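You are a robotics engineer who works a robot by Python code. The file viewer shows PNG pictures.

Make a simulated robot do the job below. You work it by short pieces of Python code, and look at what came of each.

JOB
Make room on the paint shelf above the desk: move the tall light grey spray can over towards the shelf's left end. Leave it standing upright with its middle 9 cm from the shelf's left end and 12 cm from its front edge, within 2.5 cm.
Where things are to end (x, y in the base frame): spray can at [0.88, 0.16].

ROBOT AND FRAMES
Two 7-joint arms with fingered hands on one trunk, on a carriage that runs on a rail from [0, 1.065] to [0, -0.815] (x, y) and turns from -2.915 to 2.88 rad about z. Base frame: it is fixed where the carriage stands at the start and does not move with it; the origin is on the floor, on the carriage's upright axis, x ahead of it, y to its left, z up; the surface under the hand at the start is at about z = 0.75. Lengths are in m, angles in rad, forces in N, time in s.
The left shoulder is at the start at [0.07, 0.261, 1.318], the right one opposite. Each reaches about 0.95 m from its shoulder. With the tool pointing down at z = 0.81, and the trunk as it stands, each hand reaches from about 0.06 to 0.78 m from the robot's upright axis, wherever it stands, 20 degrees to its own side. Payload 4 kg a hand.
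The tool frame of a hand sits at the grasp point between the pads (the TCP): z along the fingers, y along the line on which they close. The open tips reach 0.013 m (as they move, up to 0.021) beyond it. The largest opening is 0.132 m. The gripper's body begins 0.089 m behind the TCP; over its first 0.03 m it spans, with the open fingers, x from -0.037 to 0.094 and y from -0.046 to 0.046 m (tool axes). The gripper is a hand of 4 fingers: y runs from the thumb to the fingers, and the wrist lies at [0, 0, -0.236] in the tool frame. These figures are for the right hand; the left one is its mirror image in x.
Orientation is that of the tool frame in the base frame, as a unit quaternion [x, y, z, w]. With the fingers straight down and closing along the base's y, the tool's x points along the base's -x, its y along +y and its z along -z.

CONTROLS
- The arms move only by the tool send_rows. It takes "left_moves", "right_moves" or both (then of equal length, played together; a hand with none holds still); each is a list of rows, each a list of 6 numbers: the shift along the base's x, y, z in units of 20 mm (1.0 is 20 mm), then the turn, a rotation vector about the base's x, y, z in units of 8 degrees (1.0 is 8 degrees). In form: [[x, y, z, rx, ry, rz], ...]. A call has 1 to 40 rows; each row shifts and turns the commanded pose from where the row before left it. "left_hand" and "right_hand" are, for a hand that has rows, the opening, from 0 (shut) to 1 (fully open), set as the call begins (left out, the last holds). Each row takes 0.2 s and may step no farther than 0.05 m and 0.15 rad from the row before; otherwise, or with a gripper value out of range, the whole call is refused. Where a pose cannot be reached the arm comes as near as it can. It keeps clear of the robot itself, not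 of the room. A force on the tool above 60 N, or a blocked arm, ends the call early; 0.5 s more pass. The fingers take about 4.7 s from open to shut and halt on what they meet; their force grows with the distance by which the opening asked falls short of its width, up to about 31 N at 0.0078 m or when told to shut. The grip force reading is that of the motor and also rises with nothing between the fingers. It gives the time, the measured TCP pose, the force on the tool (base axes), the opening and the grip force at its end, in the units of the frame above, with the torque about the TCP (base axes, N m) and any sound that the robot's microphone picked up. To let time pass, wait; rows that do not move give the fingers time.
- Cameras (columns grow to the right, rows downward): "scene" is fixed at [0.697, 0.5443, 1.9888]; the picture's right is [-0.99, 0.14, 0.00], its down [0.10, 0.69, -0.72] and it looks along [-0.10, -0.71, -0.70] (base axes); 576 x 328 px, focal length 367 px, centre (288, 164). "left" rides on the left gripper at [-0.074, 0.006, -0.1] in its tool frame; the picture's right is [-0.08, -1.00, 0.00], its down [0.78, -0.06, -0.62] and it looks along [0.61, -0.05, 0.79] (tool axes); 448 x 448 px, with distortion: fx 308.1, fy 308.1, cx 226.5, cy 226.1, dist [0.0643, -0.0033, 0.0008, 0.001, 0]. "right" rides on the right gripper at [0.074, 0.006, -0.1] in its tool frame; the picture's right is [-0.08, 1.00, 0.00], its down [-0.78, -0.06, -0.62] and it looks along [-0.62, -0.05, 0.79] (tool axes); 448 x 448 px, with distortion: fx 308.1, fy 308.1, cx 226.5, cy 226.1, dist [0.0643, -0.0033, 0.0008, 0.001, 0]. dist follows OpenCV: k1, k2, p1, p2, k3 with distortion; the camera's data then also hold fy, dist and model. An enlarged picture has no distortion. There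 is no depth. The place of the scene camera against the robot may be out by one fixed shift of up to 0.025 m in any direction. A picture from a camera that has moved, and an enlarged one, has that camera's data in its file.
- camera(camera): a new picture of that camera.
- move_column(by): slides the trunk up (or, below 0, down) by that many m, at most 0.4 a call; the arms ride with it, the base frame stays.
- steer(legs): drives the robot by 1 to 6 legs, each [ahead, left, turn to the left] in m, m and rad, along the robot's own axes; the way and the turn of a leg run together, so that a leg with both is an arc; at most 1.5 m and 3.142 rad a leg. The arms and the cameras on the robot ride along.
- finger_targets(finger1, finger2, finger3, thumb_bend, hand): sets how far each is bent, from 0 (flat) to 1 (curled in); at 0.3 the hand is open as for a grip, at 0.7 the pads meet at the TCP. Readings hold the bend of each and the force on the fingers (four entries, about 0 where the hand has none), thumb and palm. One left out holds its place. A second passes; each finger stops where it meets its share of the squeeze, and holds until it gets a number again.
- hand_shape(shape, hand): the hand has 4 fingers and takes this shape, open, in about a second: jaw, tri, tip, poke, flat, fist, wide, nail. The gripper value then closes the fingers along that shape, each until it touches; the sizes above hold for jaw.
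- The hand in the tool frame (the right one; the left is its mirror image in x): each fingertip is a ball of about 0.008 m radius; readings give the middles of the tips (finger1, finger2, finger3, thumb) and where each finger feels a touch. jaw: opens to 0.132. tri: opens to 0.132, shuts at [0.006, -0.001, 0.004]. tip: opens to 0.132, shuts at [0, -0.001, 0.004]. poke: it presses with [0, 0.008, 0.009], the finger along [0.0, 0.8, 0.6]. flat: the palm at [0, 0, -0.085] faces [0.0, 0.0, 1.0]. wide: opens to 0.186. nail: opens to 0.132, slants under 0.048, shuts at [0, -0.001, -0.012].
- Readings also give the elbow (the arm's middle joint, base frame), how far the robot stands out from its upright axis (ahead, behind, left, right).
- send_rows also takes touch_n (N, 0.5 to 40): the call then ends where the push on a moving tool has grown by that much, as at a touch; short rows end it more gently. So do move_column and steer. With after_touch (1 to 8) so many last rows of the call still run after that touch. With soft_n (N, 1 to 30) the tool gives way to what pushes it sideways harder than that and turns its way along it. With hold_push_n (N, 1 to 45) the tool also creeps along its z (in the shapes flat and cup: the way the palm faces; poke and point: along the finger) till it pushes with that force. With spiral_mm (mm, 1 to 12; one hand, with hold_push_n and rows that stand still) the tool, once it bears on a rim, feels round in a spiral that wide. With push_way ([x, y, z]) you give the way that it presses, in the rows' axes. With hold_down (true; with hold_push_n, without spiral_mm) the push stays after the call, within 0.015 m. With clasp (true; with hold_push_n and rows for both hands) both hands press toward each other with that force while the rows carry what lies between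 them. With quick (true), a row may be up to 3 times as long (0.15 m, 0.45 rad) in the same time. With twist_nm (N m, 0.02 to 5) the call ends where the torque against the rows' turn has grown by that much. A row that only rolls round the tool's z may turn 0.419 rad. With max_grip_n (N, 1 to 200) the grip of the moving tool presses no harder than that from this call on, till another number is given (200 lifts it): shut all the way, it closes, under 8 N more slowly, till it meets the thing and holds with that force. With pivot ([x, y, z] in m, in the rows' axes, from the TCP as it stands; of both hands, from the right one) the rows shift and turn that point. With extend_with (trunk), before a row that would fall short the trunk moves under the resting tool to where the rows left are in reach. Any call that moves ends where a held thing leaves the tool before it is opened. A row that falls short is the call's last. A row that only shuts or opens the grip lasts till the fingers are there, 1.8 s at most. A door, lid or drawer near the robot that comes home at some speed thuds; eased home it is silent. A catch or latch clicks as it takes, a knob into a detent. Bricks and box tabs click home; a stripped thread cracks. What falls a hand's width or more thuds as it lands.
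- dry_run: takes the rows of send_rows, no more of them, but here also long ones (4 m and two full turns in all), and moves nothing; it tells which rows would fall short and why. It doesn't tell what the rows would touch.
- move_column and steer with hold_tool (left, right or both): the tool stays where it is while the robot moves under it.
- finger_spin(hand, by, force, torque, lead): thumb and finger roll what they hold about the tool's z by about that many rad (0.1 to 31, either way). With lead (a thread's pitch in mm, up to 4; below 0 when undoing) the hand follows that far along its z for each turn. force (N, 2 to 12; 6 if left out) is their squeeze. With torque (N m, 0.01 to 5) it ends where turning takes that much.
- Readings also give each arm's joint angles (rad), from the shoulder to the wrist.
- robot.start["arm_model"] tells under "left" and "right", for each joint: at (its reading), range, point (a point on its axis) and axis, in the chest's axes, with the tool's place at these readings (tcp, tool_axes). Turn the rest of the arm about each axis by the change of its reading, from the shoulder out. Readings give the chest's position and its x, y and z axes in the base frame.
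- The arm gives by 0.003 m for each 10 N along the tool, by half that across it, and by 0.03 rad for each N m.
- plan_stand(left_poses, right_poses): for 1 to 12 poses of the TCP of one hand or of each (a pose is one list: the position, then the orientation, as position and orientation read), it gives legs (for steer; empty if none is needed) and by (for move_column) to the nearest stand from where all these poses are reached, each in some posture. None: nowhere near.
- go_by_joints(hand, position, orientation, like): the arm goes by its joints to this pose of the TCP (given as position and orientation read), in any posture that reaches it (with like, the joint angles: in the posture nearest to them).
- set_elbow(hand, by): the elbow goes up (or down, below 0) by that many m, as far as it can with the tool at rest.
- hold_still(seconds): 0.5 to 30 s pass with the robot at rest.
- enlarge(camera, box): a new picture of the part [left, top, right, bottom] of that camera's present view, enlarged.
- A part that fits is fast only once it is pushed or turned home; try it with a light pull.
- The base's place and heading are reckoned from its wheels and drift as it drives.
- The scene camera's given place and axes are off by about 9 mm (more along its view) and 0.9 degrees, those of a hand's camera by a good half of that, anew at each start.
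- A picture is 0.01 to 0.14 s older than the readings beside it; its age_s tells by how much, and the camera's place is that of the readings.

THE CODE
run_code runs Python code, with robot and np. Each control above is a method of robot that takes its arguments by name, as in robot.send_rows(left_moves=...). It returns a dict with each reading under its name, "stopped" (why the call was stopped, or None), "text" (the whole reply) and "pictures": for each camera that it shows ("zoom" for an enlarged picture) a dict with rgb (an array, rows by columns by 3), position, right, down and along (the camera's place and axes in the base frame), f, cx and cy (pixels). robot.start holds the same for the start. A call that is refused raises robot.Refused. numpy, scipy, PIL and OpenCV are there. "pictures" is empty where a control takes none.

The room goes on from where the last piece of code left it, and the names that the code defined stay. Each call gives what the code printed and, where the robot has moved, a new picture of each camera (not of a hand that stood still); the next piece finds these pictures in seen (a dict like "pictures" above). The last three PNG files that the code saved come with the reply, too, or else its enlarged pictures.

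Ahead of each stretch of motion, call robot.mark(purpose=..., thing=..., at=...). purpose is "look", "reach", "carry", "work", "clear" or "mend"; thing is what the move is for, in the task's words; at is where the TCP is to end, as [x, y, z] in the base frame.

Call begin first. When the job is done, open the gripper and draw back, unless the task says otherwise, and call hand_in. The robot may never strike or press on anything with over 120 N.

Request:
begin()

```text
The code runs in /workdir/runs/start0.
clock: 0.0
left_position: [0.3554, 0.2044, 1.5798]
left_orientation: [0.0, 1.0, 0.001, 0.0]
left_ft_force: [-0.3, 1.0, -0.7]
left_wrist_torque: [-0.02, 0.0, 0.0]
left_finger_gap: 0.1318
left_grip_force: 0.1
left_shape: jaw
left_bend: [0.3, 0.3, 0.3, 0.3]
left_finger forces: [0.1, 0.0, 0.0, 0.0, 0.1, 0.1]
left_fingertips: [[-0.023, 0.074, 0.0052], [-0.0003, 0.0735, 0.0052], [0.0232, 0.0745, 0.0044], [0.0003, -0.0757, 0.0043]]
left_joint angles: [2.96, 0.483, -2.295, 1.328, -0.504, 2.011, -0.941]
left_elbow: [0.1525, 0.4137, 1.6482]
right_position: [0.6606, -0.1579, 0.9879]
right_orientation: [0.0, 1.0, 0.0, 0.0]
right_ft_force: [-0.4, 0.5, 0.0]
right_wrist_torque: [-0.05, -0.03, -0.04]
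right_finger_gap: 0.1318
right_grip_force: 0.1
right_shape: jaw
right_bend: [0.3, 0.3, 0.3, 0.3]
right_finger forces: [0.1, 0.1, 0.1, 0.0, 0.0, 0.0]
right_fingertips: [[0.0228, 0.0737, 0.0053], [0.0006, 0.0738, 0.0046], [-0.0226, 0.0739, 0.0051], [0.0009, -0.0752, 0.0045]]
right_joint angles: [1.014, 0.304, -0.955, 1.456, 0.965, -1.876, -0.686]
right_elbow: [0.3904, -0.3482, 1.1384]
trunk travel left (down, up): [-0.795, 0.145]
robot x, y, heading: [-0.0009, 0.0003, -0.001]
stands out: [0.711, 0.219, 1.275, 1.025]
chest position: [0.0003, 0.0011, 1.3184]
chest axes: [[1.0, 0.0, 0.0], [0.0, 1.0, 0.0], [0.0, 0.0, 1.0]]
at 0 s; pictures: scene, right, left
```

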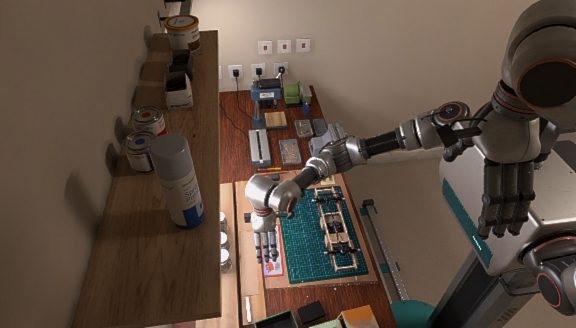

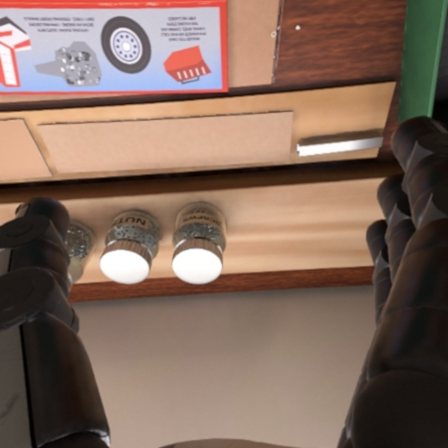

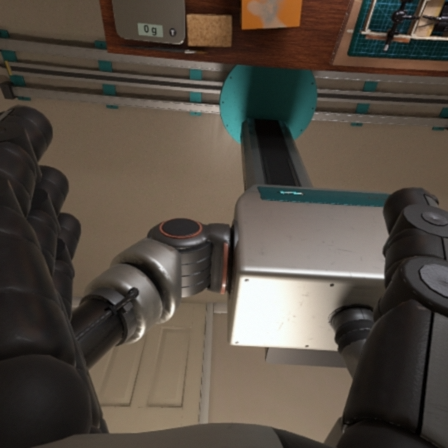

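```python
from PIL import Image
print(robot.start.keys())
print(robot.start['arm_model'])
for k,p in robot.start['pictures'].items():
    print(k,{a:b for a,b in p.items() if a!='rgb'})
r=robot.enlarge(camera='scene',box=[30,0,330,328])
z1=r['pictures']['zoom']
print({a:b for a,b in z1.items() if a!='rgb'}, z1['rgb'].shape)
r=robot.enlarge(camera='scene',box=[110,100,240,240])
z2=r['pictures']['zoom']
print({a:b for a,b in z2.items() if a!='rgb'}, z2['rgb'].shape)
Image.fromarray(z1['rgb']).save('z1.png');Image.fromarray(z2['rgb']).save('z2.png')
Image.fromarray(robot.start['pictures']['scene']['rgb']).resize((1728,984),Image.LANCZOS).save('s.png')
```

```text
dict_keys(['stopped', 'text', 'clock', 'left_position', 'left_orientation', 'left_ft_force', 'left_wrist_torque', 'left_finger_gap', 'left_grip_force', 'left_shape', 'left_bend', 'left_finger forces', 'left_fingertips', 'left_joint angles', 'left_elbow', 'right_position', 'right_orientation', 'right_ft_force', 'right_wrist_torque', 'right_finger_gap', 'right_grip_force', 'right_shape', 'right_bend', 'right_finger forces', 'right_fingertips', 'right_joint angles', 'right_elbow', 'trunk travel left (down, up)', 'robot x, y, heading', 'stands out', 'chest position', 'chest axes', 'pictures', 'arm_model'])
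{'left': {'at': [2.96008, 0.48381, -2.29458, 1.32837, -0.5051, 2.00992, -0.94161], 'range': [[-1.15192, 2.96706], [-0.40143, 2.56563], [-2.56563, 2.56563], [0.03491, 2.51327], [-2.86234, 2.86234], [-2.00713, 2.00713], [-3.00197, 3.00197]], 'point': [[0.07, 0.1879, 0.0], [0.07, 0.261, 0.0], [0.0879, 0.313, 0.0973], [0.1519, 0.4135, 0.3314], [0.2288, 0.3764, 0.4012], [0.3551, 0.2044, 0.4969], [0.3551, 0.2044, 0.4419]], 'axis': [[0.0, -1.0, 0.0], [-0.9836, 0.0, 0.1806], [-0.1598, -0.4651, -0.8707], [0.6813, 0.5863, -0.4383], [-0.7318, 0.5323, -0.4256], [0.5884, 0.8086, -0.0005], [-0.0001, 0.0007, 1.0]], 'slides': [False, False, False, False, False, False, False], 'tcp': [0.3551, 0.2043, 0.2605], 'tool_axes': [[-1.0, -0.0001, -0.0001], [-0.0001, 1.0, -0.0007], [0.0001, -0.0007, -1.0]]}, 'right': {'at': [1.01386, 0.30456, -0.954, 1.45508, 0.96482, -1.8764, -0.68522], 'range': [[-1.15192, 2.96706], [-0.40143, 2.56563], [-2.56563, 2.56563], [0.03491, 2.51327], [-2.86234, 2.86234], [-2.00713, 2.00713], [-3.00197, 3.00197]], 'point': [[0.07, -0.1879, 0.0], [0.07, -0.261, 0.0], [0.1605, -0.2946, -0.0564], [0.3878, -0.3484, -0.1766], [0.475, -0.2825, -0.1617], [0.6607, -0.1576, -0.0941], [0.6607, -0.1576, -0.1491]], 'axis': [[0.0, -1.0, 0.0], [-0.5286, 0.0, -0.8488], [0.8098, -0.2999, -0.5043], [0.284, -0.5519, 0.7841], [0.6035, 0.7383, 0.3011], [0.7742, -0.633, 0.0005], [0.0005, -0.0002, -1.0]], 'slides': [False, False, False, False, False, False, False], 'tcp': [0.6608, -0.1576, -0.3304], 'tool_axes': [[-1.0, 0.0001, -0.0005], [0.0001, 1.0, -0.0002], [0.0005, -0.0002, -1.0]]}}
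scene {'position': array([0.697 , 0.5443, 1.9888]), 'right': array([-0.9896,  0.1441,  0.    ]), 'down': array([ 0.1002,  0.6882, -0.7186]), 'along': array([-0.1036, -0.7111, -0.6954]), 'f': 367.2, 'cx': 288.0, 'cy': 164.0, 'age_s': 0.033}
right {'position': array([ 0.5875, -0.1517,  1.0885]), 'right': array([ 7.77e-02,  9.97e-01, -9.00e-04]), 'down': array([ 0.7837, -0.0605,  0.6183]), 'along': array([ 0.6163, -0.0489, -0.786 ]), 'f': 308.1, 'cx': 226.5, 'cy': 226.1, 'fy': 308.1, 'dist': array([ 0.0643, -0.0033,  0.0008,  0.001 ,  0.    ]), 'model': 'radial', 'age_s': 0.018}
left {'position': array([0.4289, 0.2101, 1.6781]), 'right': array([ 7.81e-02, -9.97e-01, -2.00e-04]), 'down': array([-0.7849, -0.0615,  0.6166]), 'along': array([-0.6147, -0.048 , -0.7873]), 'f': 308.1, 'cx': 226.5, 'cy': 226.1, 'fy': 308.1, 'dist': array([ 0.0643, -0.0033,  0.0008,  0.001 ,  0.    ]), 'model': 'radial', 'age_s': 0.037}
{'position': array([0.697 , 0.5443, 1.9888]), 'right': array([-0.9896,  0.1441,  0.    ]), 'down': array([ 0.1002,  0.6882, -0.7186]), 'along': array([-0.1036, -0.7111, -0.6954]), 'f': 367.2, 'cx': 288.0, 'cy': 164.0, 'age_s': 0.033} (328, 576, 3)
{'position': array([0.697 , 0.5443, 1.9888]), 'right': array([-0.9896,  0.1441,  0.    ]), 'down': array([ 0.1002,  0.6882, -0.7186]), 'along': array([-0.1036, -0.7111, -0.6954]), 'f': 860.2, 'cx': 552.7, 'cy': 149.9, 'age_s': 0.033} (328, 576, 3)
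at 0 s; pictures: z1.png, z2.png, s.png
```

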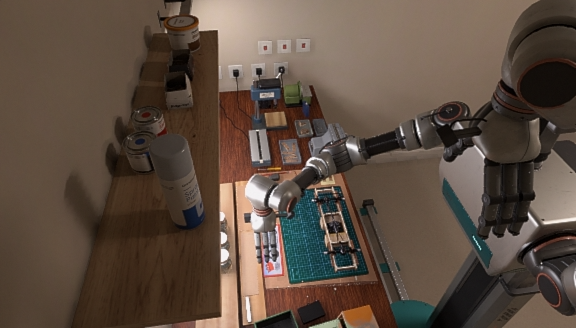

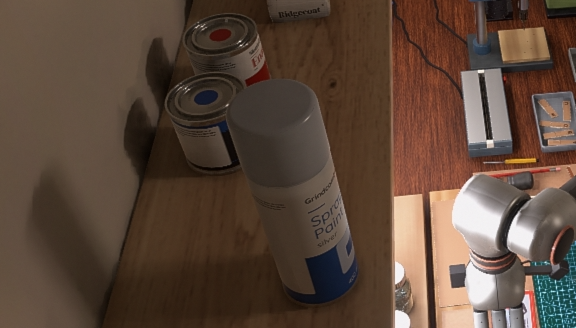

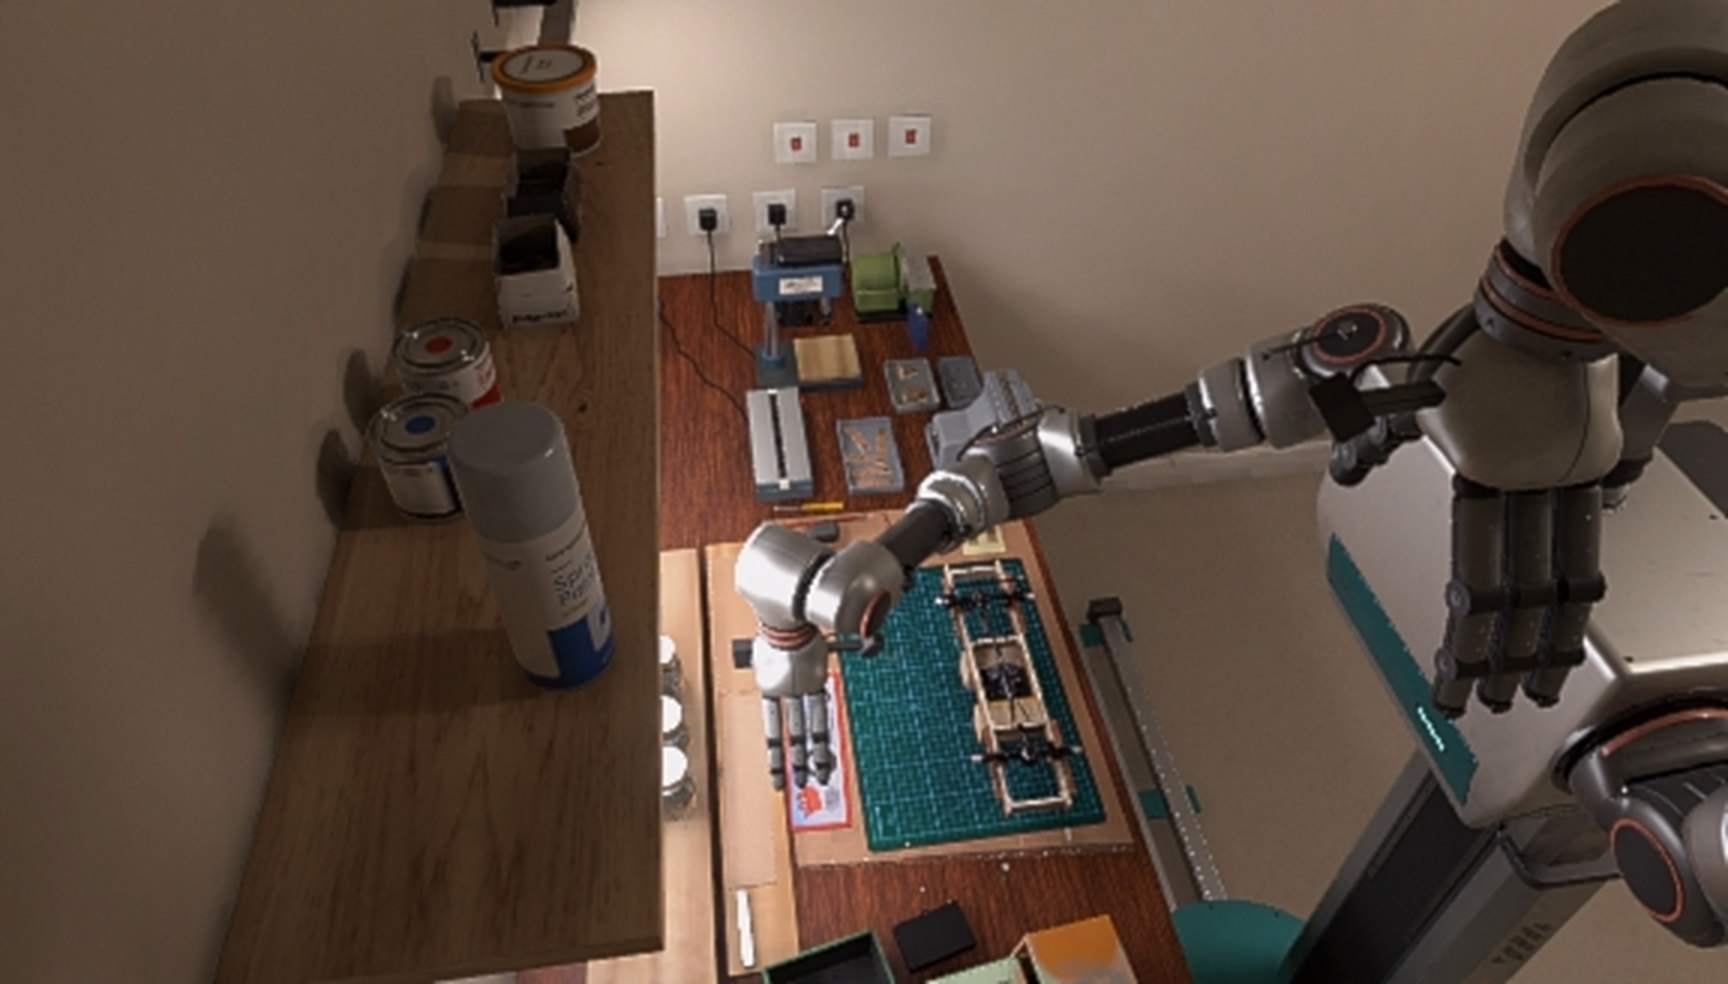

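```python
S=robot.start['pictures']['scene']
def ray(p,u,v):
    d=p['along']+p['right']*(u-p['cx'])/p['f']+p['down']*(v-p['cy'])/p['f']
    return d
def hit(p,u,v,z):
    d=ray(p,u,v); t=(z-p['position'][2])/d[2]; return p['position']+t*d
for z in [1.3,1.35,1.4,1.42,1.45,1.5]:
    print(z,'corner',hit(S,221,312.5,z).round(3),'far',hit(S,217.7,30.5,z).round(3),'farback',hit(S,153,33.5,z).round(3),'back',hit(S,73,325,z).round(3),'can',hit(z2,320,278,z).round(3))
def zoom(cam,box,name,gain=1.0,sc=2):
    p=robot.enlarge(camera=cam,box=box)['pictures']['zoom']
    im=(255*(p['rgb']/255.)**gain).astype(np.uint8)
    Image.fromarray(im).resize((im.shape[1]*sc,im.shape[0]*sc),Image.LANCZOS).save(name)
    print(name,p['f'],p['cx'],p['cy'],im.shape)
    return p
za=zoom('scene',[140,180,236,235],'za.png',0.6)
zb=zoom('scene',[125,125,221,180],'zb.png',0.6)
zc=zoom('scene',[60,230,240,328],'zc.png',0.6)
```

```text
1.3 corner [0.779 0.224 1.3  ] far [ 0.775 -1.025  1.3  ] farback [ 1.049 -1.035  1.3  ] back [1.051 0.208 1.3  ] can [ 0.851 -0.012  1.3  ]
1.35 corner [0.773 0.247 1.35 ] far [ 0.77  -0.911  1.35 ] farback [ 1.023 -0.92   1.35 ] back [1.026 0.232 1.35 ] can [0.84  0.029 1.35 ]
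1.4 corner [0.767 0.27  1.4  ] far [ 0.764 -0.797  1.4  ] farback [ 0.998 -0.805  1.4  ] back [1.    0.257 1.4  ] can [0.828 0.069 1.4  ]
1.42 corner [0.765 0.279 1.42 ] far [ 0.762 -0.751  1.42 ] farback [ 0.987 -0.76   1.42 ] back [0.99  0.266 1.42 ] can [0.824 0.085 1.42 ]
1.45 corner [0.761 0.293 1.45 ] far [ 0.758 -0.683  1.45 ] farback [ 0.972 -0.691  1.45 ] back [0.974 0.281 1.45 ] can [0.817 0.109 1.45 ]
1.5 corner [0.755 0.317 1.5  ] far [ 0.753 -0.569  1.5  ] farback [ 0.947 -0.576  1.5  ] back [0.948 0.305 1.5  ] can [0.806 0.15  1.5  ]
za.png 2189.7 884.4 -95.4 (328, 576, 3)
zb.png 2189.7 973.8 232.6 (328, 576, 3)
zc.png 1174.9 729.6 -196.8 (328, 576, 3)
at 0 s; pictures: za.png, zb.png, zc.png
```

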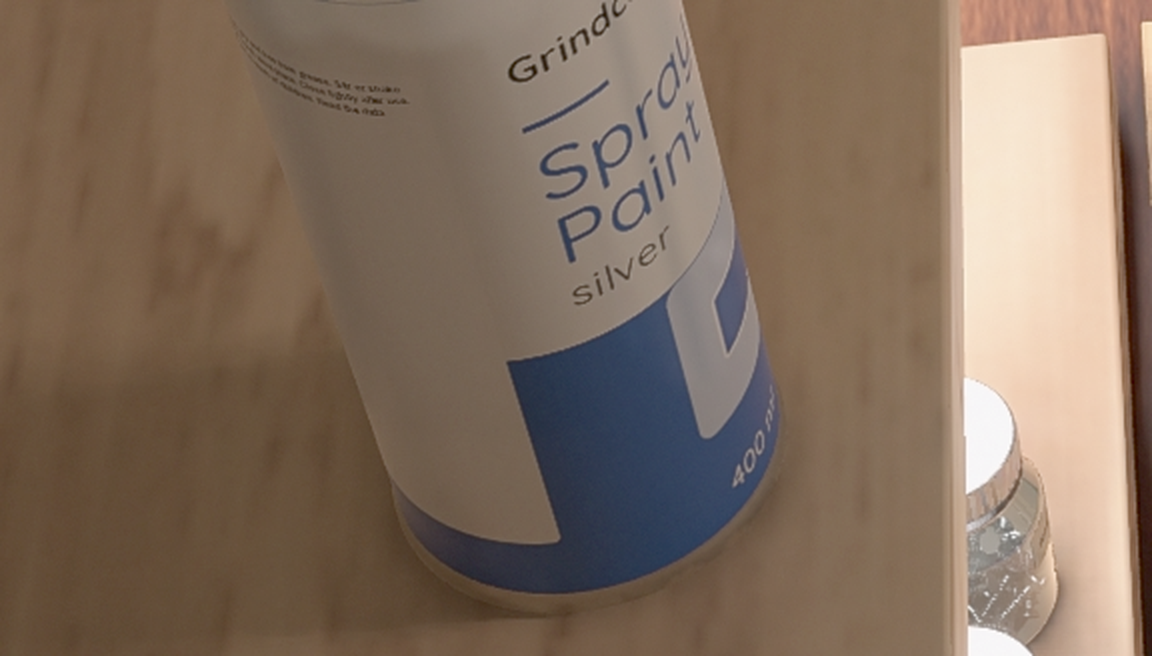

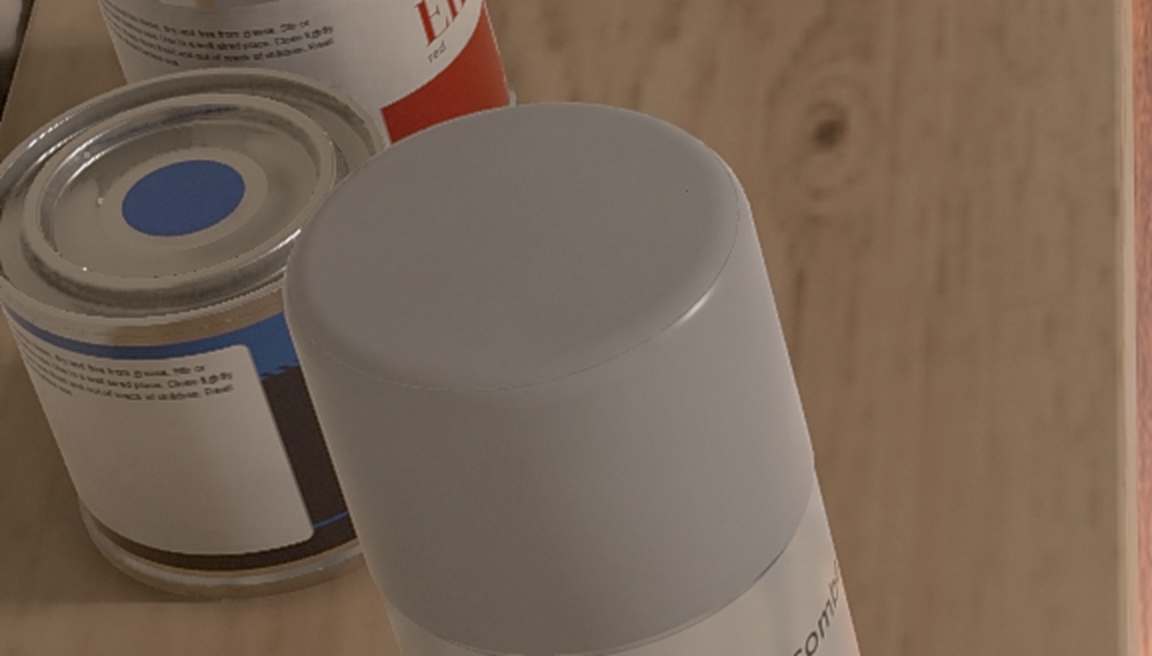

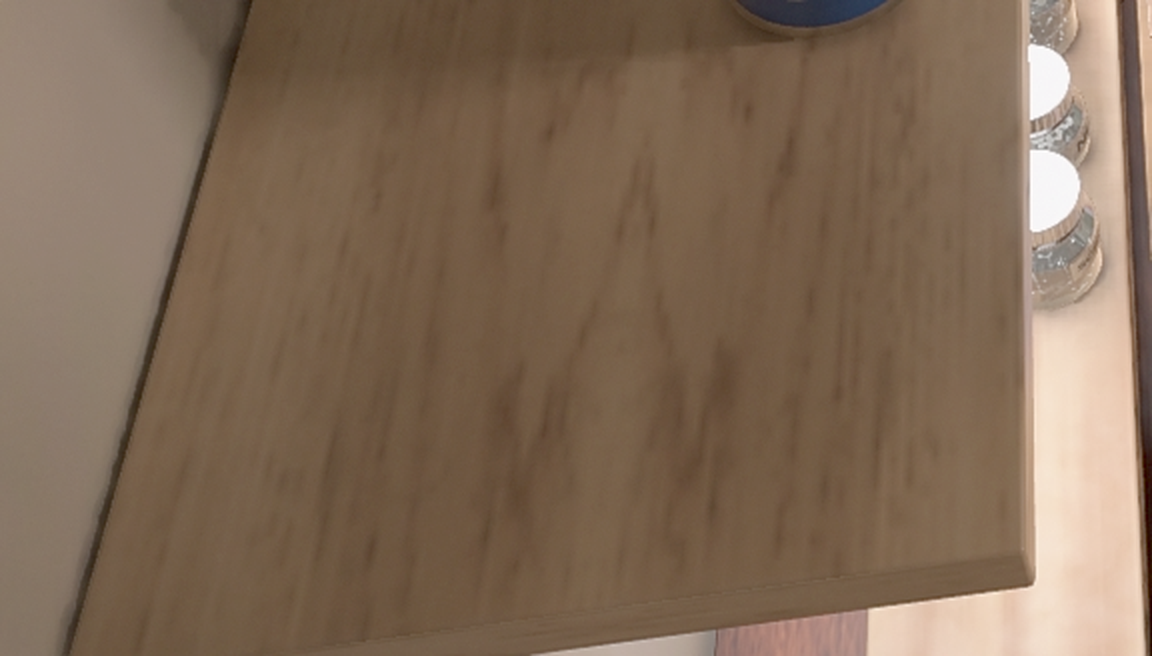

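```python
from scipy.spatial.transform import Rotation as Rot
from scipy.optimize import least_squares
import cv2
def proj(p,P):
    P=np.atleast_2d(P)-p['position']
    x=P@p['right']/(P@p['along']); y=P@p['down']/(P@p['along'])
    if 'dist' in p and p['dist'] is not None:
        k1,k2,p1,p2,k3=p['dist']; r2=x*x+y*y; k=1+k1*r2+k2*r2*r2
        x,y=x*k+2*p1*x*y+p2*(r2+2*x*x), y*k+p1*(r2+2*y*y)+2*p2*x*y
    return np.c_[p['cx']+p['f']*x,p['cy']+p['f']*y]
def circ(P):
    P=np.array(P)[:,:2]; A=np.c_[2*P,np.ones(len(P))]; s=np.linalg.lstsq(A,(P**2).sum(1),rcond=None)[0]
    return s[:2],np.sqrt(s[2]+s[0]**2+s[1]**2)
base_px=np.array([(394,505),(410,545),(450,585),(500,607),(560,615),(620,605),(690,570),(750,520),(782,465),(787,420)])/2
top_px=np.array([(288,310),(330,357),(400,383),(480,391),(580,378),(660,345),(720,290),(745,230)])/2
for z in [1.33,1.35,1.37,1.39]:
    c,rr=circ([hit(za,u,v,z) for u,v in base_px]); print(z,c.round(4),round(rr,4), 'corner',hit(zc,1028/2,553/2,z).round(4),'end',hit(zc,300/2,650/2,z).round(4),'front',hit(zc,1024/2,10,z).round(4),'back',hit(zc,80/2,640/2,z).round(4))
for z in [1.53,1.55,1.57,1.59]:
    c,rr=circ([hit(zb,u,v,z) for u,v in top_px]); print(z,c.round(4),round(rr,4))
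def tips(r,h):
    return np.array(r[h+'_position'])+Rot.from_quat(r[h+'_orientation']).apply(r[h+'_fingertips'])
def overlay(p,pts,name,gain=0.6,sc=2):
    im=(255*(p['rgb']/255.)**gain).astype(np.uint8)
    im=cv2.resize(im,None,fx=sc,fy=sc,interpolation=cv2.INTER_CUBIC)
    for u,v in proj(p,pts):
        if abs(u)<5000 and abs(v)<5000: cv2.circle(im,(int(u*sc),int(v*sc)),2,(0,255,0),-1)
    Image.fromarray(im).save(name)
zl=robot.enlarge(camera='scene',box=[430,140,560,245])['pictures']['zoom']
zr=robot.enlarge(camera='scene',box=[220,210,316,270])['pictures']['zoom']
overlay(zl,tips(robot.start,'left'),'l.png');overlay(zr,tips(robot.start,'right'),'r.png')
print(proj(zl,tips(robot.start,'left'))*2,proj(zr,tips(robot.start,'right'))*2)
```

```text
1.33 [0.8428 0.0108] 0.0363 corner [0.7762 0.2364 1.33  ] end [0.9756 0.2349 1.33  ] front [0.775 0.05  1.33 ] back [1.0365 0.2232 1.33  ]
1.35 [0.8384 0.027 ] 0.0352 corner [0.7738 0.2457 1.35  ] end [0.9672 0.2442 1.35  ] front [0.7726 0.065  1.35  ] back [1.0262 0.233  1.35  ]
1.37 [0.834  0.0432] 0.0341 corner [0.7714 0.2551 1.37  ] end [0.9587 0.2536 1.37  ] front [0.7703 0.08   1.37  ] back [1.0159 0.2427 1.37  ]
1.39 [0.8296 0.0594] 0.033 corner [0.769  0.2644 1.39  ] end [0.9503 0.263  1.39  ] front [0.7679 0.095  1.39  ] back [1.0056 0.2525 1.39  ]
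1.53 [ 0.8458 -0.0086] 0.0359
1.55 [0.8393 0.0155] 0.0344
1.57 [0.8328 0.0396] 0.0328
1.59 [0.8264 0.0637] 0.0312
[[598.39868654 521.65779097]
 [692.00394683 507.98183864]
 [793.41789651 497.15206485]
 [385.45525868  64.08706518]] [[683.22430266 488.05309067]
 [606.30259846 496.76590605]
 [525.70559124 508.24636445]
 [554.4982481   84.33414294]]
at 0 s; pictures: l.png, r.png
```

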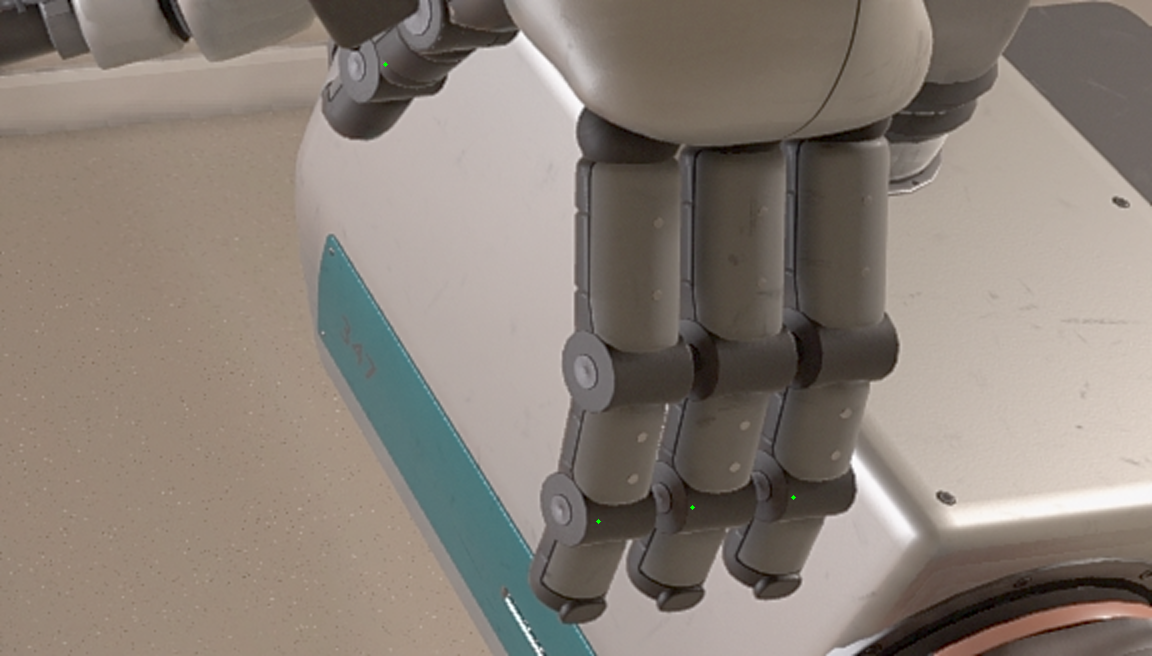

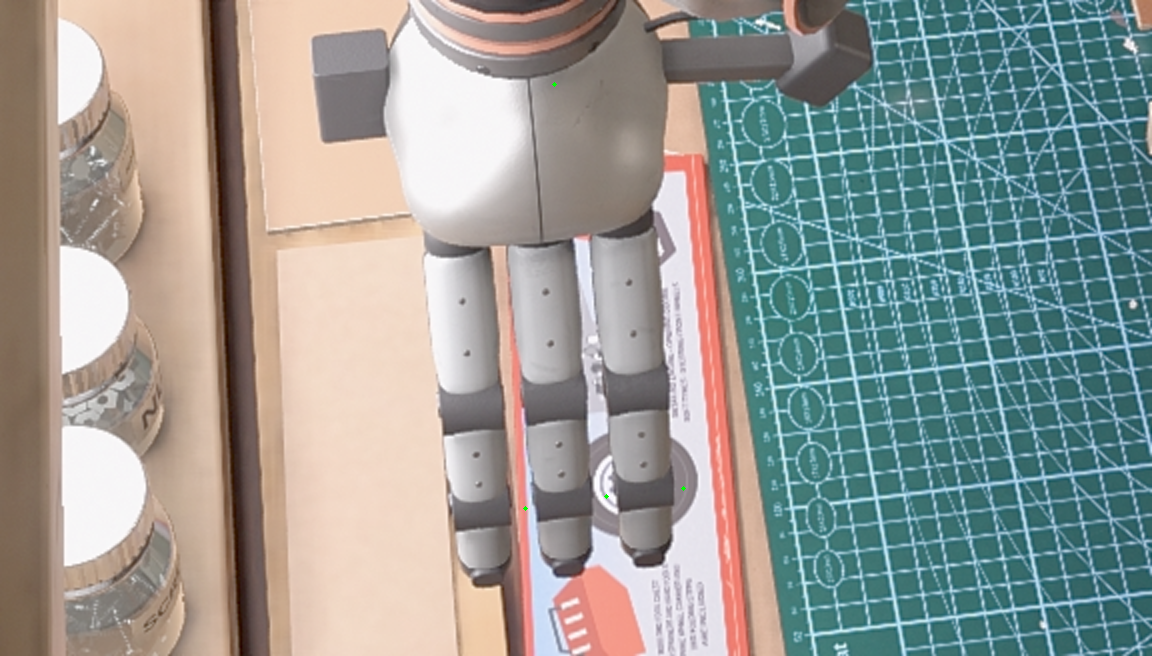

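```python
def corr(p,x):
    q=dict(p); R=Rot.from_rotvec(x[3:6]); q['position']=p['position']+x[:3]
    for k in ['right','down','along']: q[k]=R.apply(p[k])
    return q
obsL=np.array([(565,580),(662,568),(757,558),(355,108)])/2
obsR=np.array([(645,535),(564,545),(484,555)])/2
def res(x):
    a=(proj(corr(zl,x),tips(robot.start,'left'))-obsL).ravel()/3
    b=(proj(corr(zr,x),tips(robot.start,'right')[:3])-obsR).ravel()/3
    c=hit(corr(zc,x),1028/2,553/2,1.38); e=hit(corr(zc,x),150,325,1.38); f=hit(corr(S,x),217.2,30.5,1.38)
    return np.r_[a,b,(c[1]-e[1])/0.002,(c[0]-f[0])/0.004,x[:3]/0.012,x[3:]/0.01]
sol=least_squares(res,np.zeros(6)); X=sol.x; print(X.round(4),sol.fun.round(1))
for z in [1.35,1.37,1.39,1.41]:
    c,rr=circ([hit(corr(za,X),u,v,z) for u,v in base_px]); print(z,c.round(4),round(rr,4), 'corner',hit(corr(zc,X),1028/2,553/2,z).round(4),'back',hit(corr(zc,X),80/2,640/2,z).round(4),'far',hit(corr(S,X),217.2,30.5,z).round(3))
for z in [1.55,1.57,1.59,1.61]:
    c,rr=circ([hit(corr(zb,X),u,v,z) for u,v in top_px]); print(z,c.round(4),round(rr,4))
```

```text
[-0.0093 -0.0084  0.0048 -0.0015  0.0047  0.0016] [-0.1  0.1 -0.6 -0.2  0.6 -0.3  0.3  0.5 -0.4  0.1  0.2 -0.2  0.1  0.1
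  0.4 -0.  -0.8 -0.7  0.4 -0.2  0.5  0.2]
1.35 [0.8281 0.0139] 0.0354 corner [0.7625 0.2342 1.35  ] back [1.0163 0.2223 1.35  ] far [ 0.763 -0.936  1.35 ]
1.37 [0.8237 0.0301] 0.0343 corner [0.7602 0.2436 1.37  ] back [1.0061 0.232  1.37  ] far [ 0.76 -0.89  1.37]
1.39 [0.8193 0.0463] 0.0332 corner [0.7579 0.2529 1.39  ] back [0.9959 0.2418 1.39  ] far [ 0.758 -0.844  1.39 ]
1.41 [0.815  0.0626] 0.0321 corner [0.7555 0.2623 1.41  ] back [0.9857 0.2515 1.41  ] far [ 0.756 -0.798  1.41 ]
1.55 [8.305e-01 8.000e-04] 0.0347
1.57 [0.824  0.0249] 0.0331
1.59 [0.8176 0.0491] 0.0316
1.61 [0.8112 0.0732] 0.03
at 0 s; pictures: none, as the robot has not moved
```

```python
print('blue tin',hit(corr(zb,X),235/2,490/2,1.38))
def pose(r,h='left'): return np.array(r[h+'_position']),Rot.from_quat(r[h+'_orientation'])
def rows_from(Ps,Rs):
    out=[]
    for i in range(1,len(Ps)):
        out.append([*((Ps[i]-Ps[i-1])/0.02),*((Rs[i]*Rs[i-1].inv()).as_rotvec()/np.radians(8))])
    return [[float(a) for a in r] for r in out]
def ease(n):
    t=np.linspace(0,1,n+1); return 0.3*t+0.7*(3*t*t-2*t**3)
def line(p0,R0,p1,R1,n):
    s=ease(n); w=(R1*R0.inv()).as_rotvec()
    return rows_from([p0+(np.array(p1)-p0)*a for a in s],[Rot.from_rotvec(w*a)*R0 for a in s])
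p0,R0=pose(robot.start)
Rdown=Rot.from_quat([0,1,0,0])
for yaw in [0,-10,-20]:
    Rg=Rot.from_euler('z',yaw,degrees=True)*Rot.from_euler('y',-90,degrees=True)*Rdown
    ax=Rg.apply([0,0,1]); G=np.array([0.822,0.038,1.475]); pre=G-0.13*ax; T=np.array([0.88,0.16,1.475])
    rows=line(p0,R0,pre,Rg,16)+line(pre,Rg,G,Rg,6)+line(G,Rg,T,Rg,6)+line(T,Rg,T-0.2*ax,Rg,6)
    print(yaw,Rg.as_matrix().round(2)); print(robot.dry_run(left_moves=rows)['text'])
```

```text
blue tin [ 0.93494012 -0.13429646  1.38      ]
0 [[-0.  0.  1.]
 [ 0.  1.  0.]
 [-1.  0. -0.]]
every row is in reach
left fingertips at the last pose, as now bent (base frame): [[0.685, 0.234, 1.496], [0.685, 0.234, 1.473], [0.685, 0.234, 1.45], [0.684, 0.084, 1.473]]
-10 [[-0.    0.17  0.98]
 [ 0.    0.98 -0.17]
 [-1.   -0.   -0.  ]]
every row is in reach
left fingertips at the last pose, as now bent (base frame): [[0.701, 0.266, 1.496], [0.701, 0.266, 1.473], [0.701, 0.266, 1.45], [0.673, 0.119, 1.473]]
-20 [[-0.    0.34  0.94]
 [ 0.    0.94 -0.34]
 [-1.    0.   -0.  ]]
every row is in reach
left fingertips at the last pose, as now bent (base frame): [[0.722, 0.296, 1.496], [0.722, 0.296, 1.473], [0.722, 0.296, 1.45], [0.669, 0.156, 1.473]]
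at 0 s; pictures: scene
```

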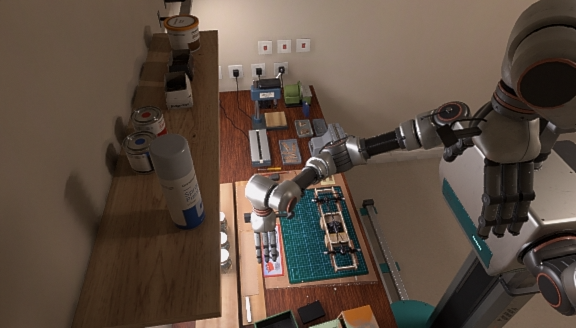

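```python
Rg=Rot.from_euler('z',-12,degrees=True)*Rot.from_euler('y',-90,degrees=True)*Rdown
ax=Rg.apply([0,0,1]); G=np.array([0.822,0.038,1.475]); pre=G-0.12*ax
rows=line(p0,R0,pre,Rg,16)
print(np.abs(np.array(rows)).max(0))
robot.mark(purpose='reach',thing='tall light grey spray can',at=G.tolist())
r1=robot.send_rows(left_moves=rows,left_hand=1.0)
print(r1['text'])
```

```text
[1.46731337 0.59432734 0.44033398 0.09991105 0.94153218 0.09991105]
clock: 3.7
left_position: [0.7039, 0.0643, 1.4734]
left_orientation: [0.074, 0.702, -0.074, 0.704]
left_ft_force: [1.5, 0.9, -0.6]
left_wrist_torque: [-0.02, 0.04, 0.0]
left_finger_gap: 0.1319
left_grip_force: 0.1
left_shape: jaw
left_bend: [0.3, 0.3, 0.3, 0.3]
left_finger forces: [0.0, 0.0, 0.1, 0.0, 0.0, 0.1]
left_fingertips: [[-0.023, 0.074, 0.0052], [-0.0003, 0.0735, 0.0052], [0.0232, 0.0745, 0.0044], [0.0003, -0.0757, 0.0043]]
left_joint angles: [2.363, 0.457, -1.946, 1.819, -2.545, 0.974, 0.152]
left_elbow: [0.3224, 0.4, 1.5572]
right_position: [0.6606, -0.1579, 0.988]
right_orientation: [0.0, 1.0, 0.0, 0.0]
right_ft_force: [0.2, -0.1, -0.5]
right_wrist_torque: [-0.02, -0.01, 0.03]
right_finger_gap: 0.1318
right_grip_force: 0.2
right_shape: jaw
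right_bend: [0.3, 0.3, 0.3, 0.3]
right_finger forces: [0.0, 0.0, 0.0, 0.1, 0.1, 0.1]
right_fingertips: [[0.0228, 0.0737, 0.0053], [0.0006, 0.0738, 0.0046], [-0.0226, 0.0739, 0.0051], [0.0009, -0.0752, 0.0045]]
right_joint angles: [1.012, 0.304, -0.955, 1.454, 0.963, -1.874, -0.686]
right_elbow: [0.3903, -0.3467, 1.1406]
left joints allow a turn about the tool's z of: [3.84, -3.84]
trunk travel left (down, up): [-0.795, 0.145]
robot x, y, heading: [-0.0009, 0.0003, -0.001]
stands out: [0.733, 0.219, 1.275, 1.025]
chest position: [-0.0005, -0.0011, 1.3181]
chest axes: [[1.0, 0.0, 0.0001], [0.0, 1.0, 0.0001], [-0.0001, -0.0001, 1.0]]
at 4 s; pictures: scene, left
```

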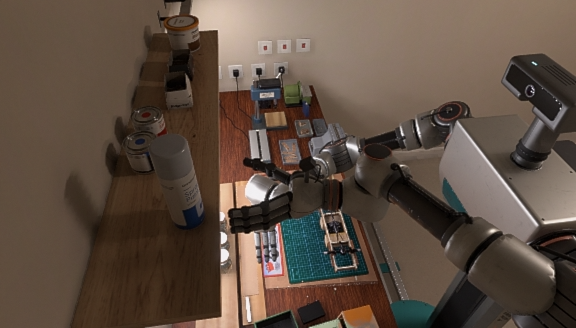

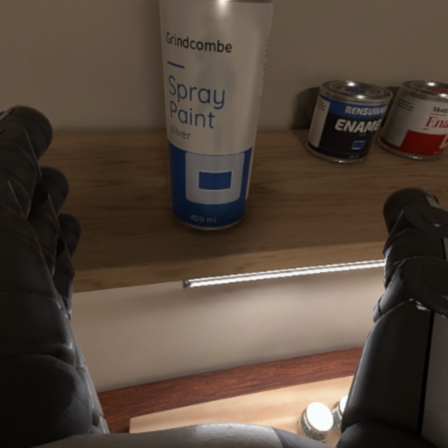

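```python
L1=seen['left']
th=np.linspace(0,2*np.pi,24,endpoint=False)
def ring(c,z,r=0.0335): return np.c_[c[0]+r*np.cos(th),c[1]+r*np.sin(th),np.full(len(th),z)]
pts=np.r_[ring(G,1.38),ring(G,1.525),np.c_[np.full(20,0.759),np.linspace(-0.1,0.25,20),np.full(20,1.38)],np.c_[np.full(20,1.0),np.linspace(-0.2,0.25,20),np.full(20,1.38)],tips(r1,'left')]
overlay(L1,pts,'l.png')
zh=zoom('left',[150,150,290,290],'zh.png',0.6)
zs=robot.enlarge(camera='scene',box=[200,150,350,240])['pictures']['zoom']
overlay(corr(zs,X),tips(r1,'left'),'r.png')
```

```text
zh.png 988.8 244.7 243.4 (448, 448, 3)
at 4 s; pictures: l.png, zh.png, r.png
```

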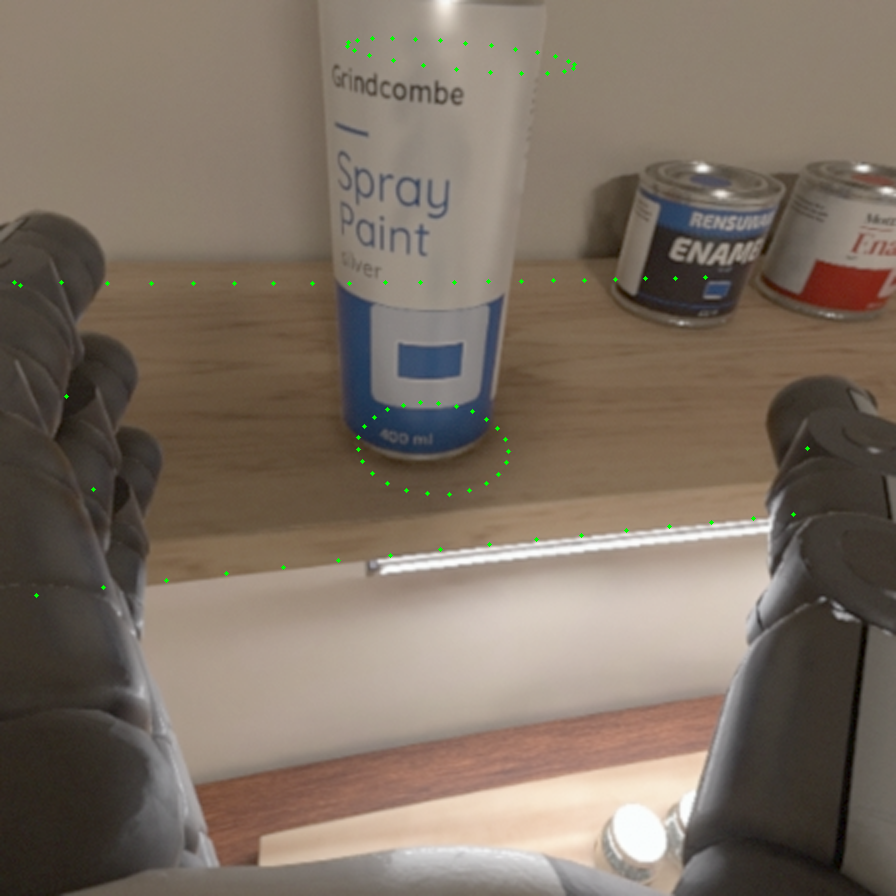

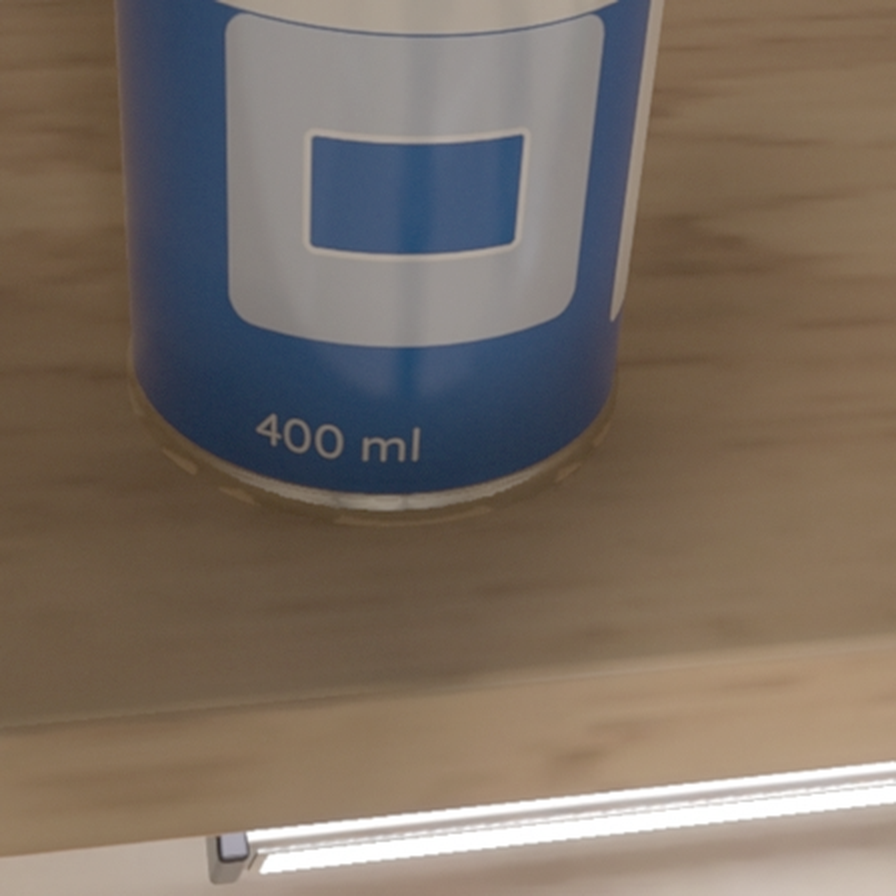

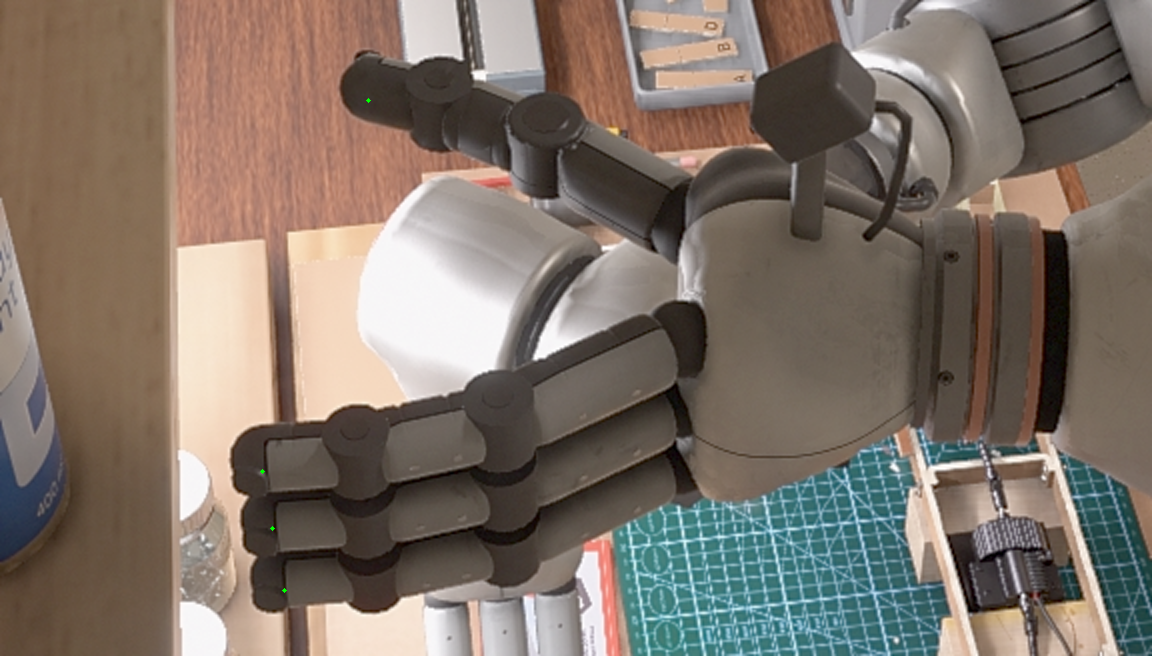

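```python
hb=np.array([(128,385),(145,430),(190,475),(250,505),(335,522),(400,525),(490,513),(560,480),(605,435),(620,385)])/2
hf=np.array([(5,728),(450,686),(890,643)])/2
for z in [1.38,1.39,1.40,1.41]:
    c,rr=circ([hit(zh,u,v,z) for u,v in hb]); print(z,c.round(4),round(rr,4),[hit(zh,u,v,z).round(3) for u,v in hf])
obsL2=np.array([(368,92),(260,460),(270,522),(280,583)])/2
obsH=np.array([(48,268),(90,380),(118,467),(815,428)])/2
def res2(x):
    xs,xh=x[:6],x[6:12]; z,fx,cx,cy,r=x[12:]
    a=(proj(corr(zl,xs),tips(robot.start,'left'))-obsL).ravel()/4
    b=(proj(corr(zr,xs),tips(robot.start,'right')[:3])-obsR).ravel()/4
    b2=(proj(corr(zs,xs),tips(r1,'left')[[3,0,1,2]])-obsL2).ravel()/4
    b3=(proj(corr(L1,xh),tips(r1,'left'))-obsH).ravel()/5
    c=hit(corr(zc,xs),1028/2,553/2,z); e=hit(corr(zc,xs),150,325,z); f=hit(corr(S,xs),217.2,30.5,z)
    d1=[(np.linalg.norm(hit(corr(za,xs),u,v,z)[:2]-[cx,cy])-r)/0.001 for u,v in base_px]
    d2=[(np.linalg.norm(hit(corr(zh,xh),u,v,z)[:2]-[cx,cy])-r)/0.001 for u,v in hb]
    d3=[(hit(corr(zh,xh),u,v,z)[0]-fx)/0.001 for u,v in hf]
    return np.r_[a,b,b2,b3,(c[1]-e[1])/0.002,(c[0]-fx)/0.001,(f[0]-fx)/0.004,d1,d2,d3,xs[:3]/0.012,xs[3:]/0.01,xh[:3]/0.004,xh[3:]/0.007]
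s2=least_squares(res2,np.r_[X,np.zeros(6),1.39,0.76,0.82,0.045,0.033]); print(s2.x.round(4)); print(s2.fun.round(1))
XS=s2.x[:6]; XH=s2.x[6:12]; ZS=s2.x[12]; C=s2.x[14:16]
print('corner',hit(corr(zc,XS),1028/2,553/2,ZS))
```

```text
1.38 [0.8445 0.0417] 0.0361 [array([0.777, 0.096, 1.38 ]), array([0.777, 0.044, 1.38 ]), array([ 0.778, -0.014,  1.38 ])]
1.39 [0.8303 0.0445] 0.0339 [array([0.767, 0.096, 1.39 ]), array([0.767, 0.046, 1.39 ]), array([ 0.768, -0.008,  1.39 ])]
1.4 [0.816  0.0474] 0.0317 [array([0.757, 0.095, 1.4  ]), array([0.757, 0.049, 1.4  ]), array([ 0.757, -0.002,  1.4  ])]
1.41 [0.8018 0.0502] 0.0296 [array([0.747, 0.095, 1.41 ]), array([0.747, 0.052, 1.41 ]), array([0.747, 0.005, 1.41 ])]
[-0.0096 -0.0074  0.0033 -0.0026  0.0056  0.0032 -0.0038  0.0034 -0.0016
  0.0037  0.0033  0.0015  1.3933  0.7573  0.8183  0.0504  0.0329]
[-0.1 -0.3 -0.4 -0.4  0.5 -0.5  0.3  0.1 -0.4 -0.   0.1 -0.2 -0.1 -0.1
  0.   0.7  0.2  0.8  0.2  0.3  0.4  0.4  0.1 -0.2  0.1 -0.3 -0.2  0.3
  0.1 -0.1  0.2 -0.4  0.4  0.  -0.1 -0.1  0.2  0.6  0.3 -0.6 -0.2  0.2
  0.3 -0.5 -0.3  0.2  0.3 -0.1 -0.1  0.2 -0.2 -0.2  0.2  0.   0.   0.2
 -0.8 -0.6  0.3 -0.3  0.6  0.3 -1.   0.9 -0.4  0.5  0.5  0.2]
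corner [0.7569459  0.25551844 1.39329114]
at 4 s; pictures: none, as the robot has not moved
```

```python
G=np.array([0.820,0.048,1.482])
robot.mark(purpose='reach',thing='tall light grey spray can',at=G.tolist())
r2=robot.send_rows(left_moves=line(pre,Rg,G,Rg,8),left_hand=0.85)
def show(r):
    for k in ['stopped','clock','left_position','left_orientation','left_ft_force','left_wrist_torque','left_finger_gap','left_grip_force','left_bend','left_finger forces','left_fingertips']: print(k,r.get(k))
show(r2)
if r2['stopped'] is None and max(r2['left_finger forces'])<0.6:
    r3=robot.send_rows(left_moves=[[0]*6]*3,left_hand=0.0,max_grip_n=20)
    print(r3['text'])
```

```text
stopped None
clock 5.8
left_position [0.8203, 0.0474, 1.4814]
left_orientation [0.073, 0.703, -0.073, 0.704]
left_ft_force [-0.5, 0.4, -0.3]
left_wrist_torque [0.01, 0.01, -0.02]
left_finger_gap 0.1106
left_grip_force 0.0
left_bend [0.36, 0.36, 0.36, 0.37]
left_finger forces [0.0, 0.0, 0.0, 0.0, 0.0, 0.0]
left_fingertips [[-0.0232, 0.0622, 0.0045], [-0.0002, 0.0634, 0.0051], [0.0227, 0.0632, 0.005], [0.0006, -0.0662, 0.0033]]
clock: 9.1
left_position: [0.8206, 0.0473, 1.4813]
left_orientation: [0.074, 0.703, -0.075, 0.704]
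left_ft_force: [1.0, -0.4, 0.7]
left_mean force: [0.21, -0.21, 0.02]
left_wrist_torque: [-0.02, -0.01, 0.0]
left_finger_gap: 0.0585
left_grip_force: 20.4
left_shape: jaw
left_bend: [0.52, 0.52, 0.52, 0.53]
left_finger forces: [6.1, 6.1, 6.1, 0.0, 19.3, 0.0]
left_fingertips: [[-0.0232, 0.038, 0.0053], [-0.0003, 0.0382, 0.0053], [0.0225, 0.0375, 0.005], [0.0001, -0.0389, 0.0024]]
left_touch: [[-0.0233, 0.0323, 0.0037], [0.0005, 0.032, 0.0043], [0.0229, 0.0315, 0.0034], [0.0006, -0.0327, 0.0038]]
left_joint angles: [2.229, 0.291, -1.983, 1.34, -2.515, 0.702, 0.031]
left_elbow: [0.3655, 0.3419, 1.5291]
right_position: [0.6607, -0.158, 0.9878]
right_orientation: [0.0, 1.0, 0.0, 0.0]
right_ft_force: [0.5, -0.2, 0.4]
right_mean force: [0.06, 0.06, 0.11]
right_wrist_torque: [0.0, -0.01, 0.0]
right_finger_gap: 0.1318
right_grip_force: 0.0
right_shape: jaw
right_bend: [0.3, 0.3, 0.3, 0.3]
right_finger forces: [0.0, 0.0, 0.1, 0.0, 0.1, 0.0]
right_fingertips: [[0.0228, 0.0737, 0.0053], [0.0006, 0.0738, 0.0046], [-0.0226, 0.0739, 0.0051], [0.0009, -0.0752, 0.0045]]
right_joint angles: [1.014, 0.304, -0.955, 1.456, 0.965, -1.876, -0.686]
right_elbow: [0.3865, -0.347, 1.1405]
left joints allow a turn about the tool's z of: [3.665, -4.014]
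trunk travel left (down, up): [-0.795, 0.145]
robot x, y, heading: [-0.0009, 0.0003, -0.001]
stands out: [0.845, 0.219, 1.275, 1.025]
chest position: [-0.0003, -0.0011, 1.3177]
chest axes: [[1.0, 0.0, -0.0001], [0.0, 1.0, 0.0001], [0.0001, -0.0001, 1.0]]
at 9 s; pictures: scene, left
```

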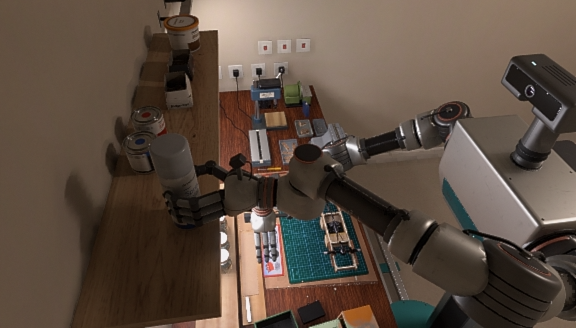

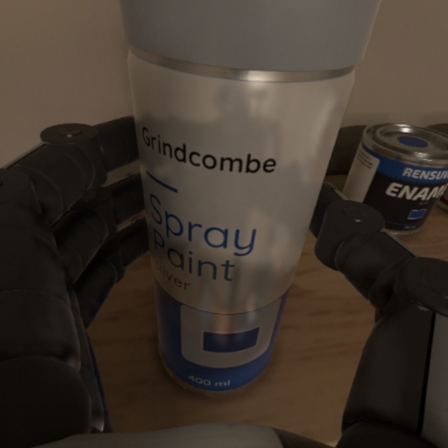

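```python
T=np.array([0.879,0.162,G[2]])
def bez(P,n):
    P=[np.array(p) for p in P]; return [(1-t)**3*P[0]+3*(1-t)**2*t*P[1]+3*(1-t)*t*t*P[2]+t**3*P[3] for t in ease(n)]
up=np.array([0,0,1.])
Ps=bez([G,G+0.04*up,T+0.045*up,T+0.010*up],14)
robot.mark(purpose='carry',thing='tall light grey spray can',at=T.tolist())
r4=robot.send_rows(left_moves=rows_from(Ps,[Rg]*len(Ps)))
show(r4); print(r4.get('left_touch'))
```

```text
stopped None
clock 13.0
left_position [0.8788, 0.1616, 1.4902]
left_orientation [0.074, 0.703, -0.074, 0.704]
left_ft_force [-0.2, 0.1, -4.5]
left_wrist_torque [-0.01, 0.0, 0.0]
left_finger_gap 0.0583
left_grip_force 19.6
left_bend [0.52, 0.52, 0.52, 0.53]
left_finger forces [5.9, 6.5, 6.6, 0.1, 19.6, 0.0]
left_fingertips [[-0.0232, 0.038, 0.0053], [-0.0003, 0.0382, 0.0053], [0.0225, 0.0375, 0.005], [0.0001, -0.0389, 0.0024]]
[[-0.0233, 0.0322, 0.004], [-0.0001, 0.0316, 0.0044], [0.023, 0.0312, 0.0043], [0.0005, -0.0315, 0.003]]
at 13 s; pictures: scene, left
```

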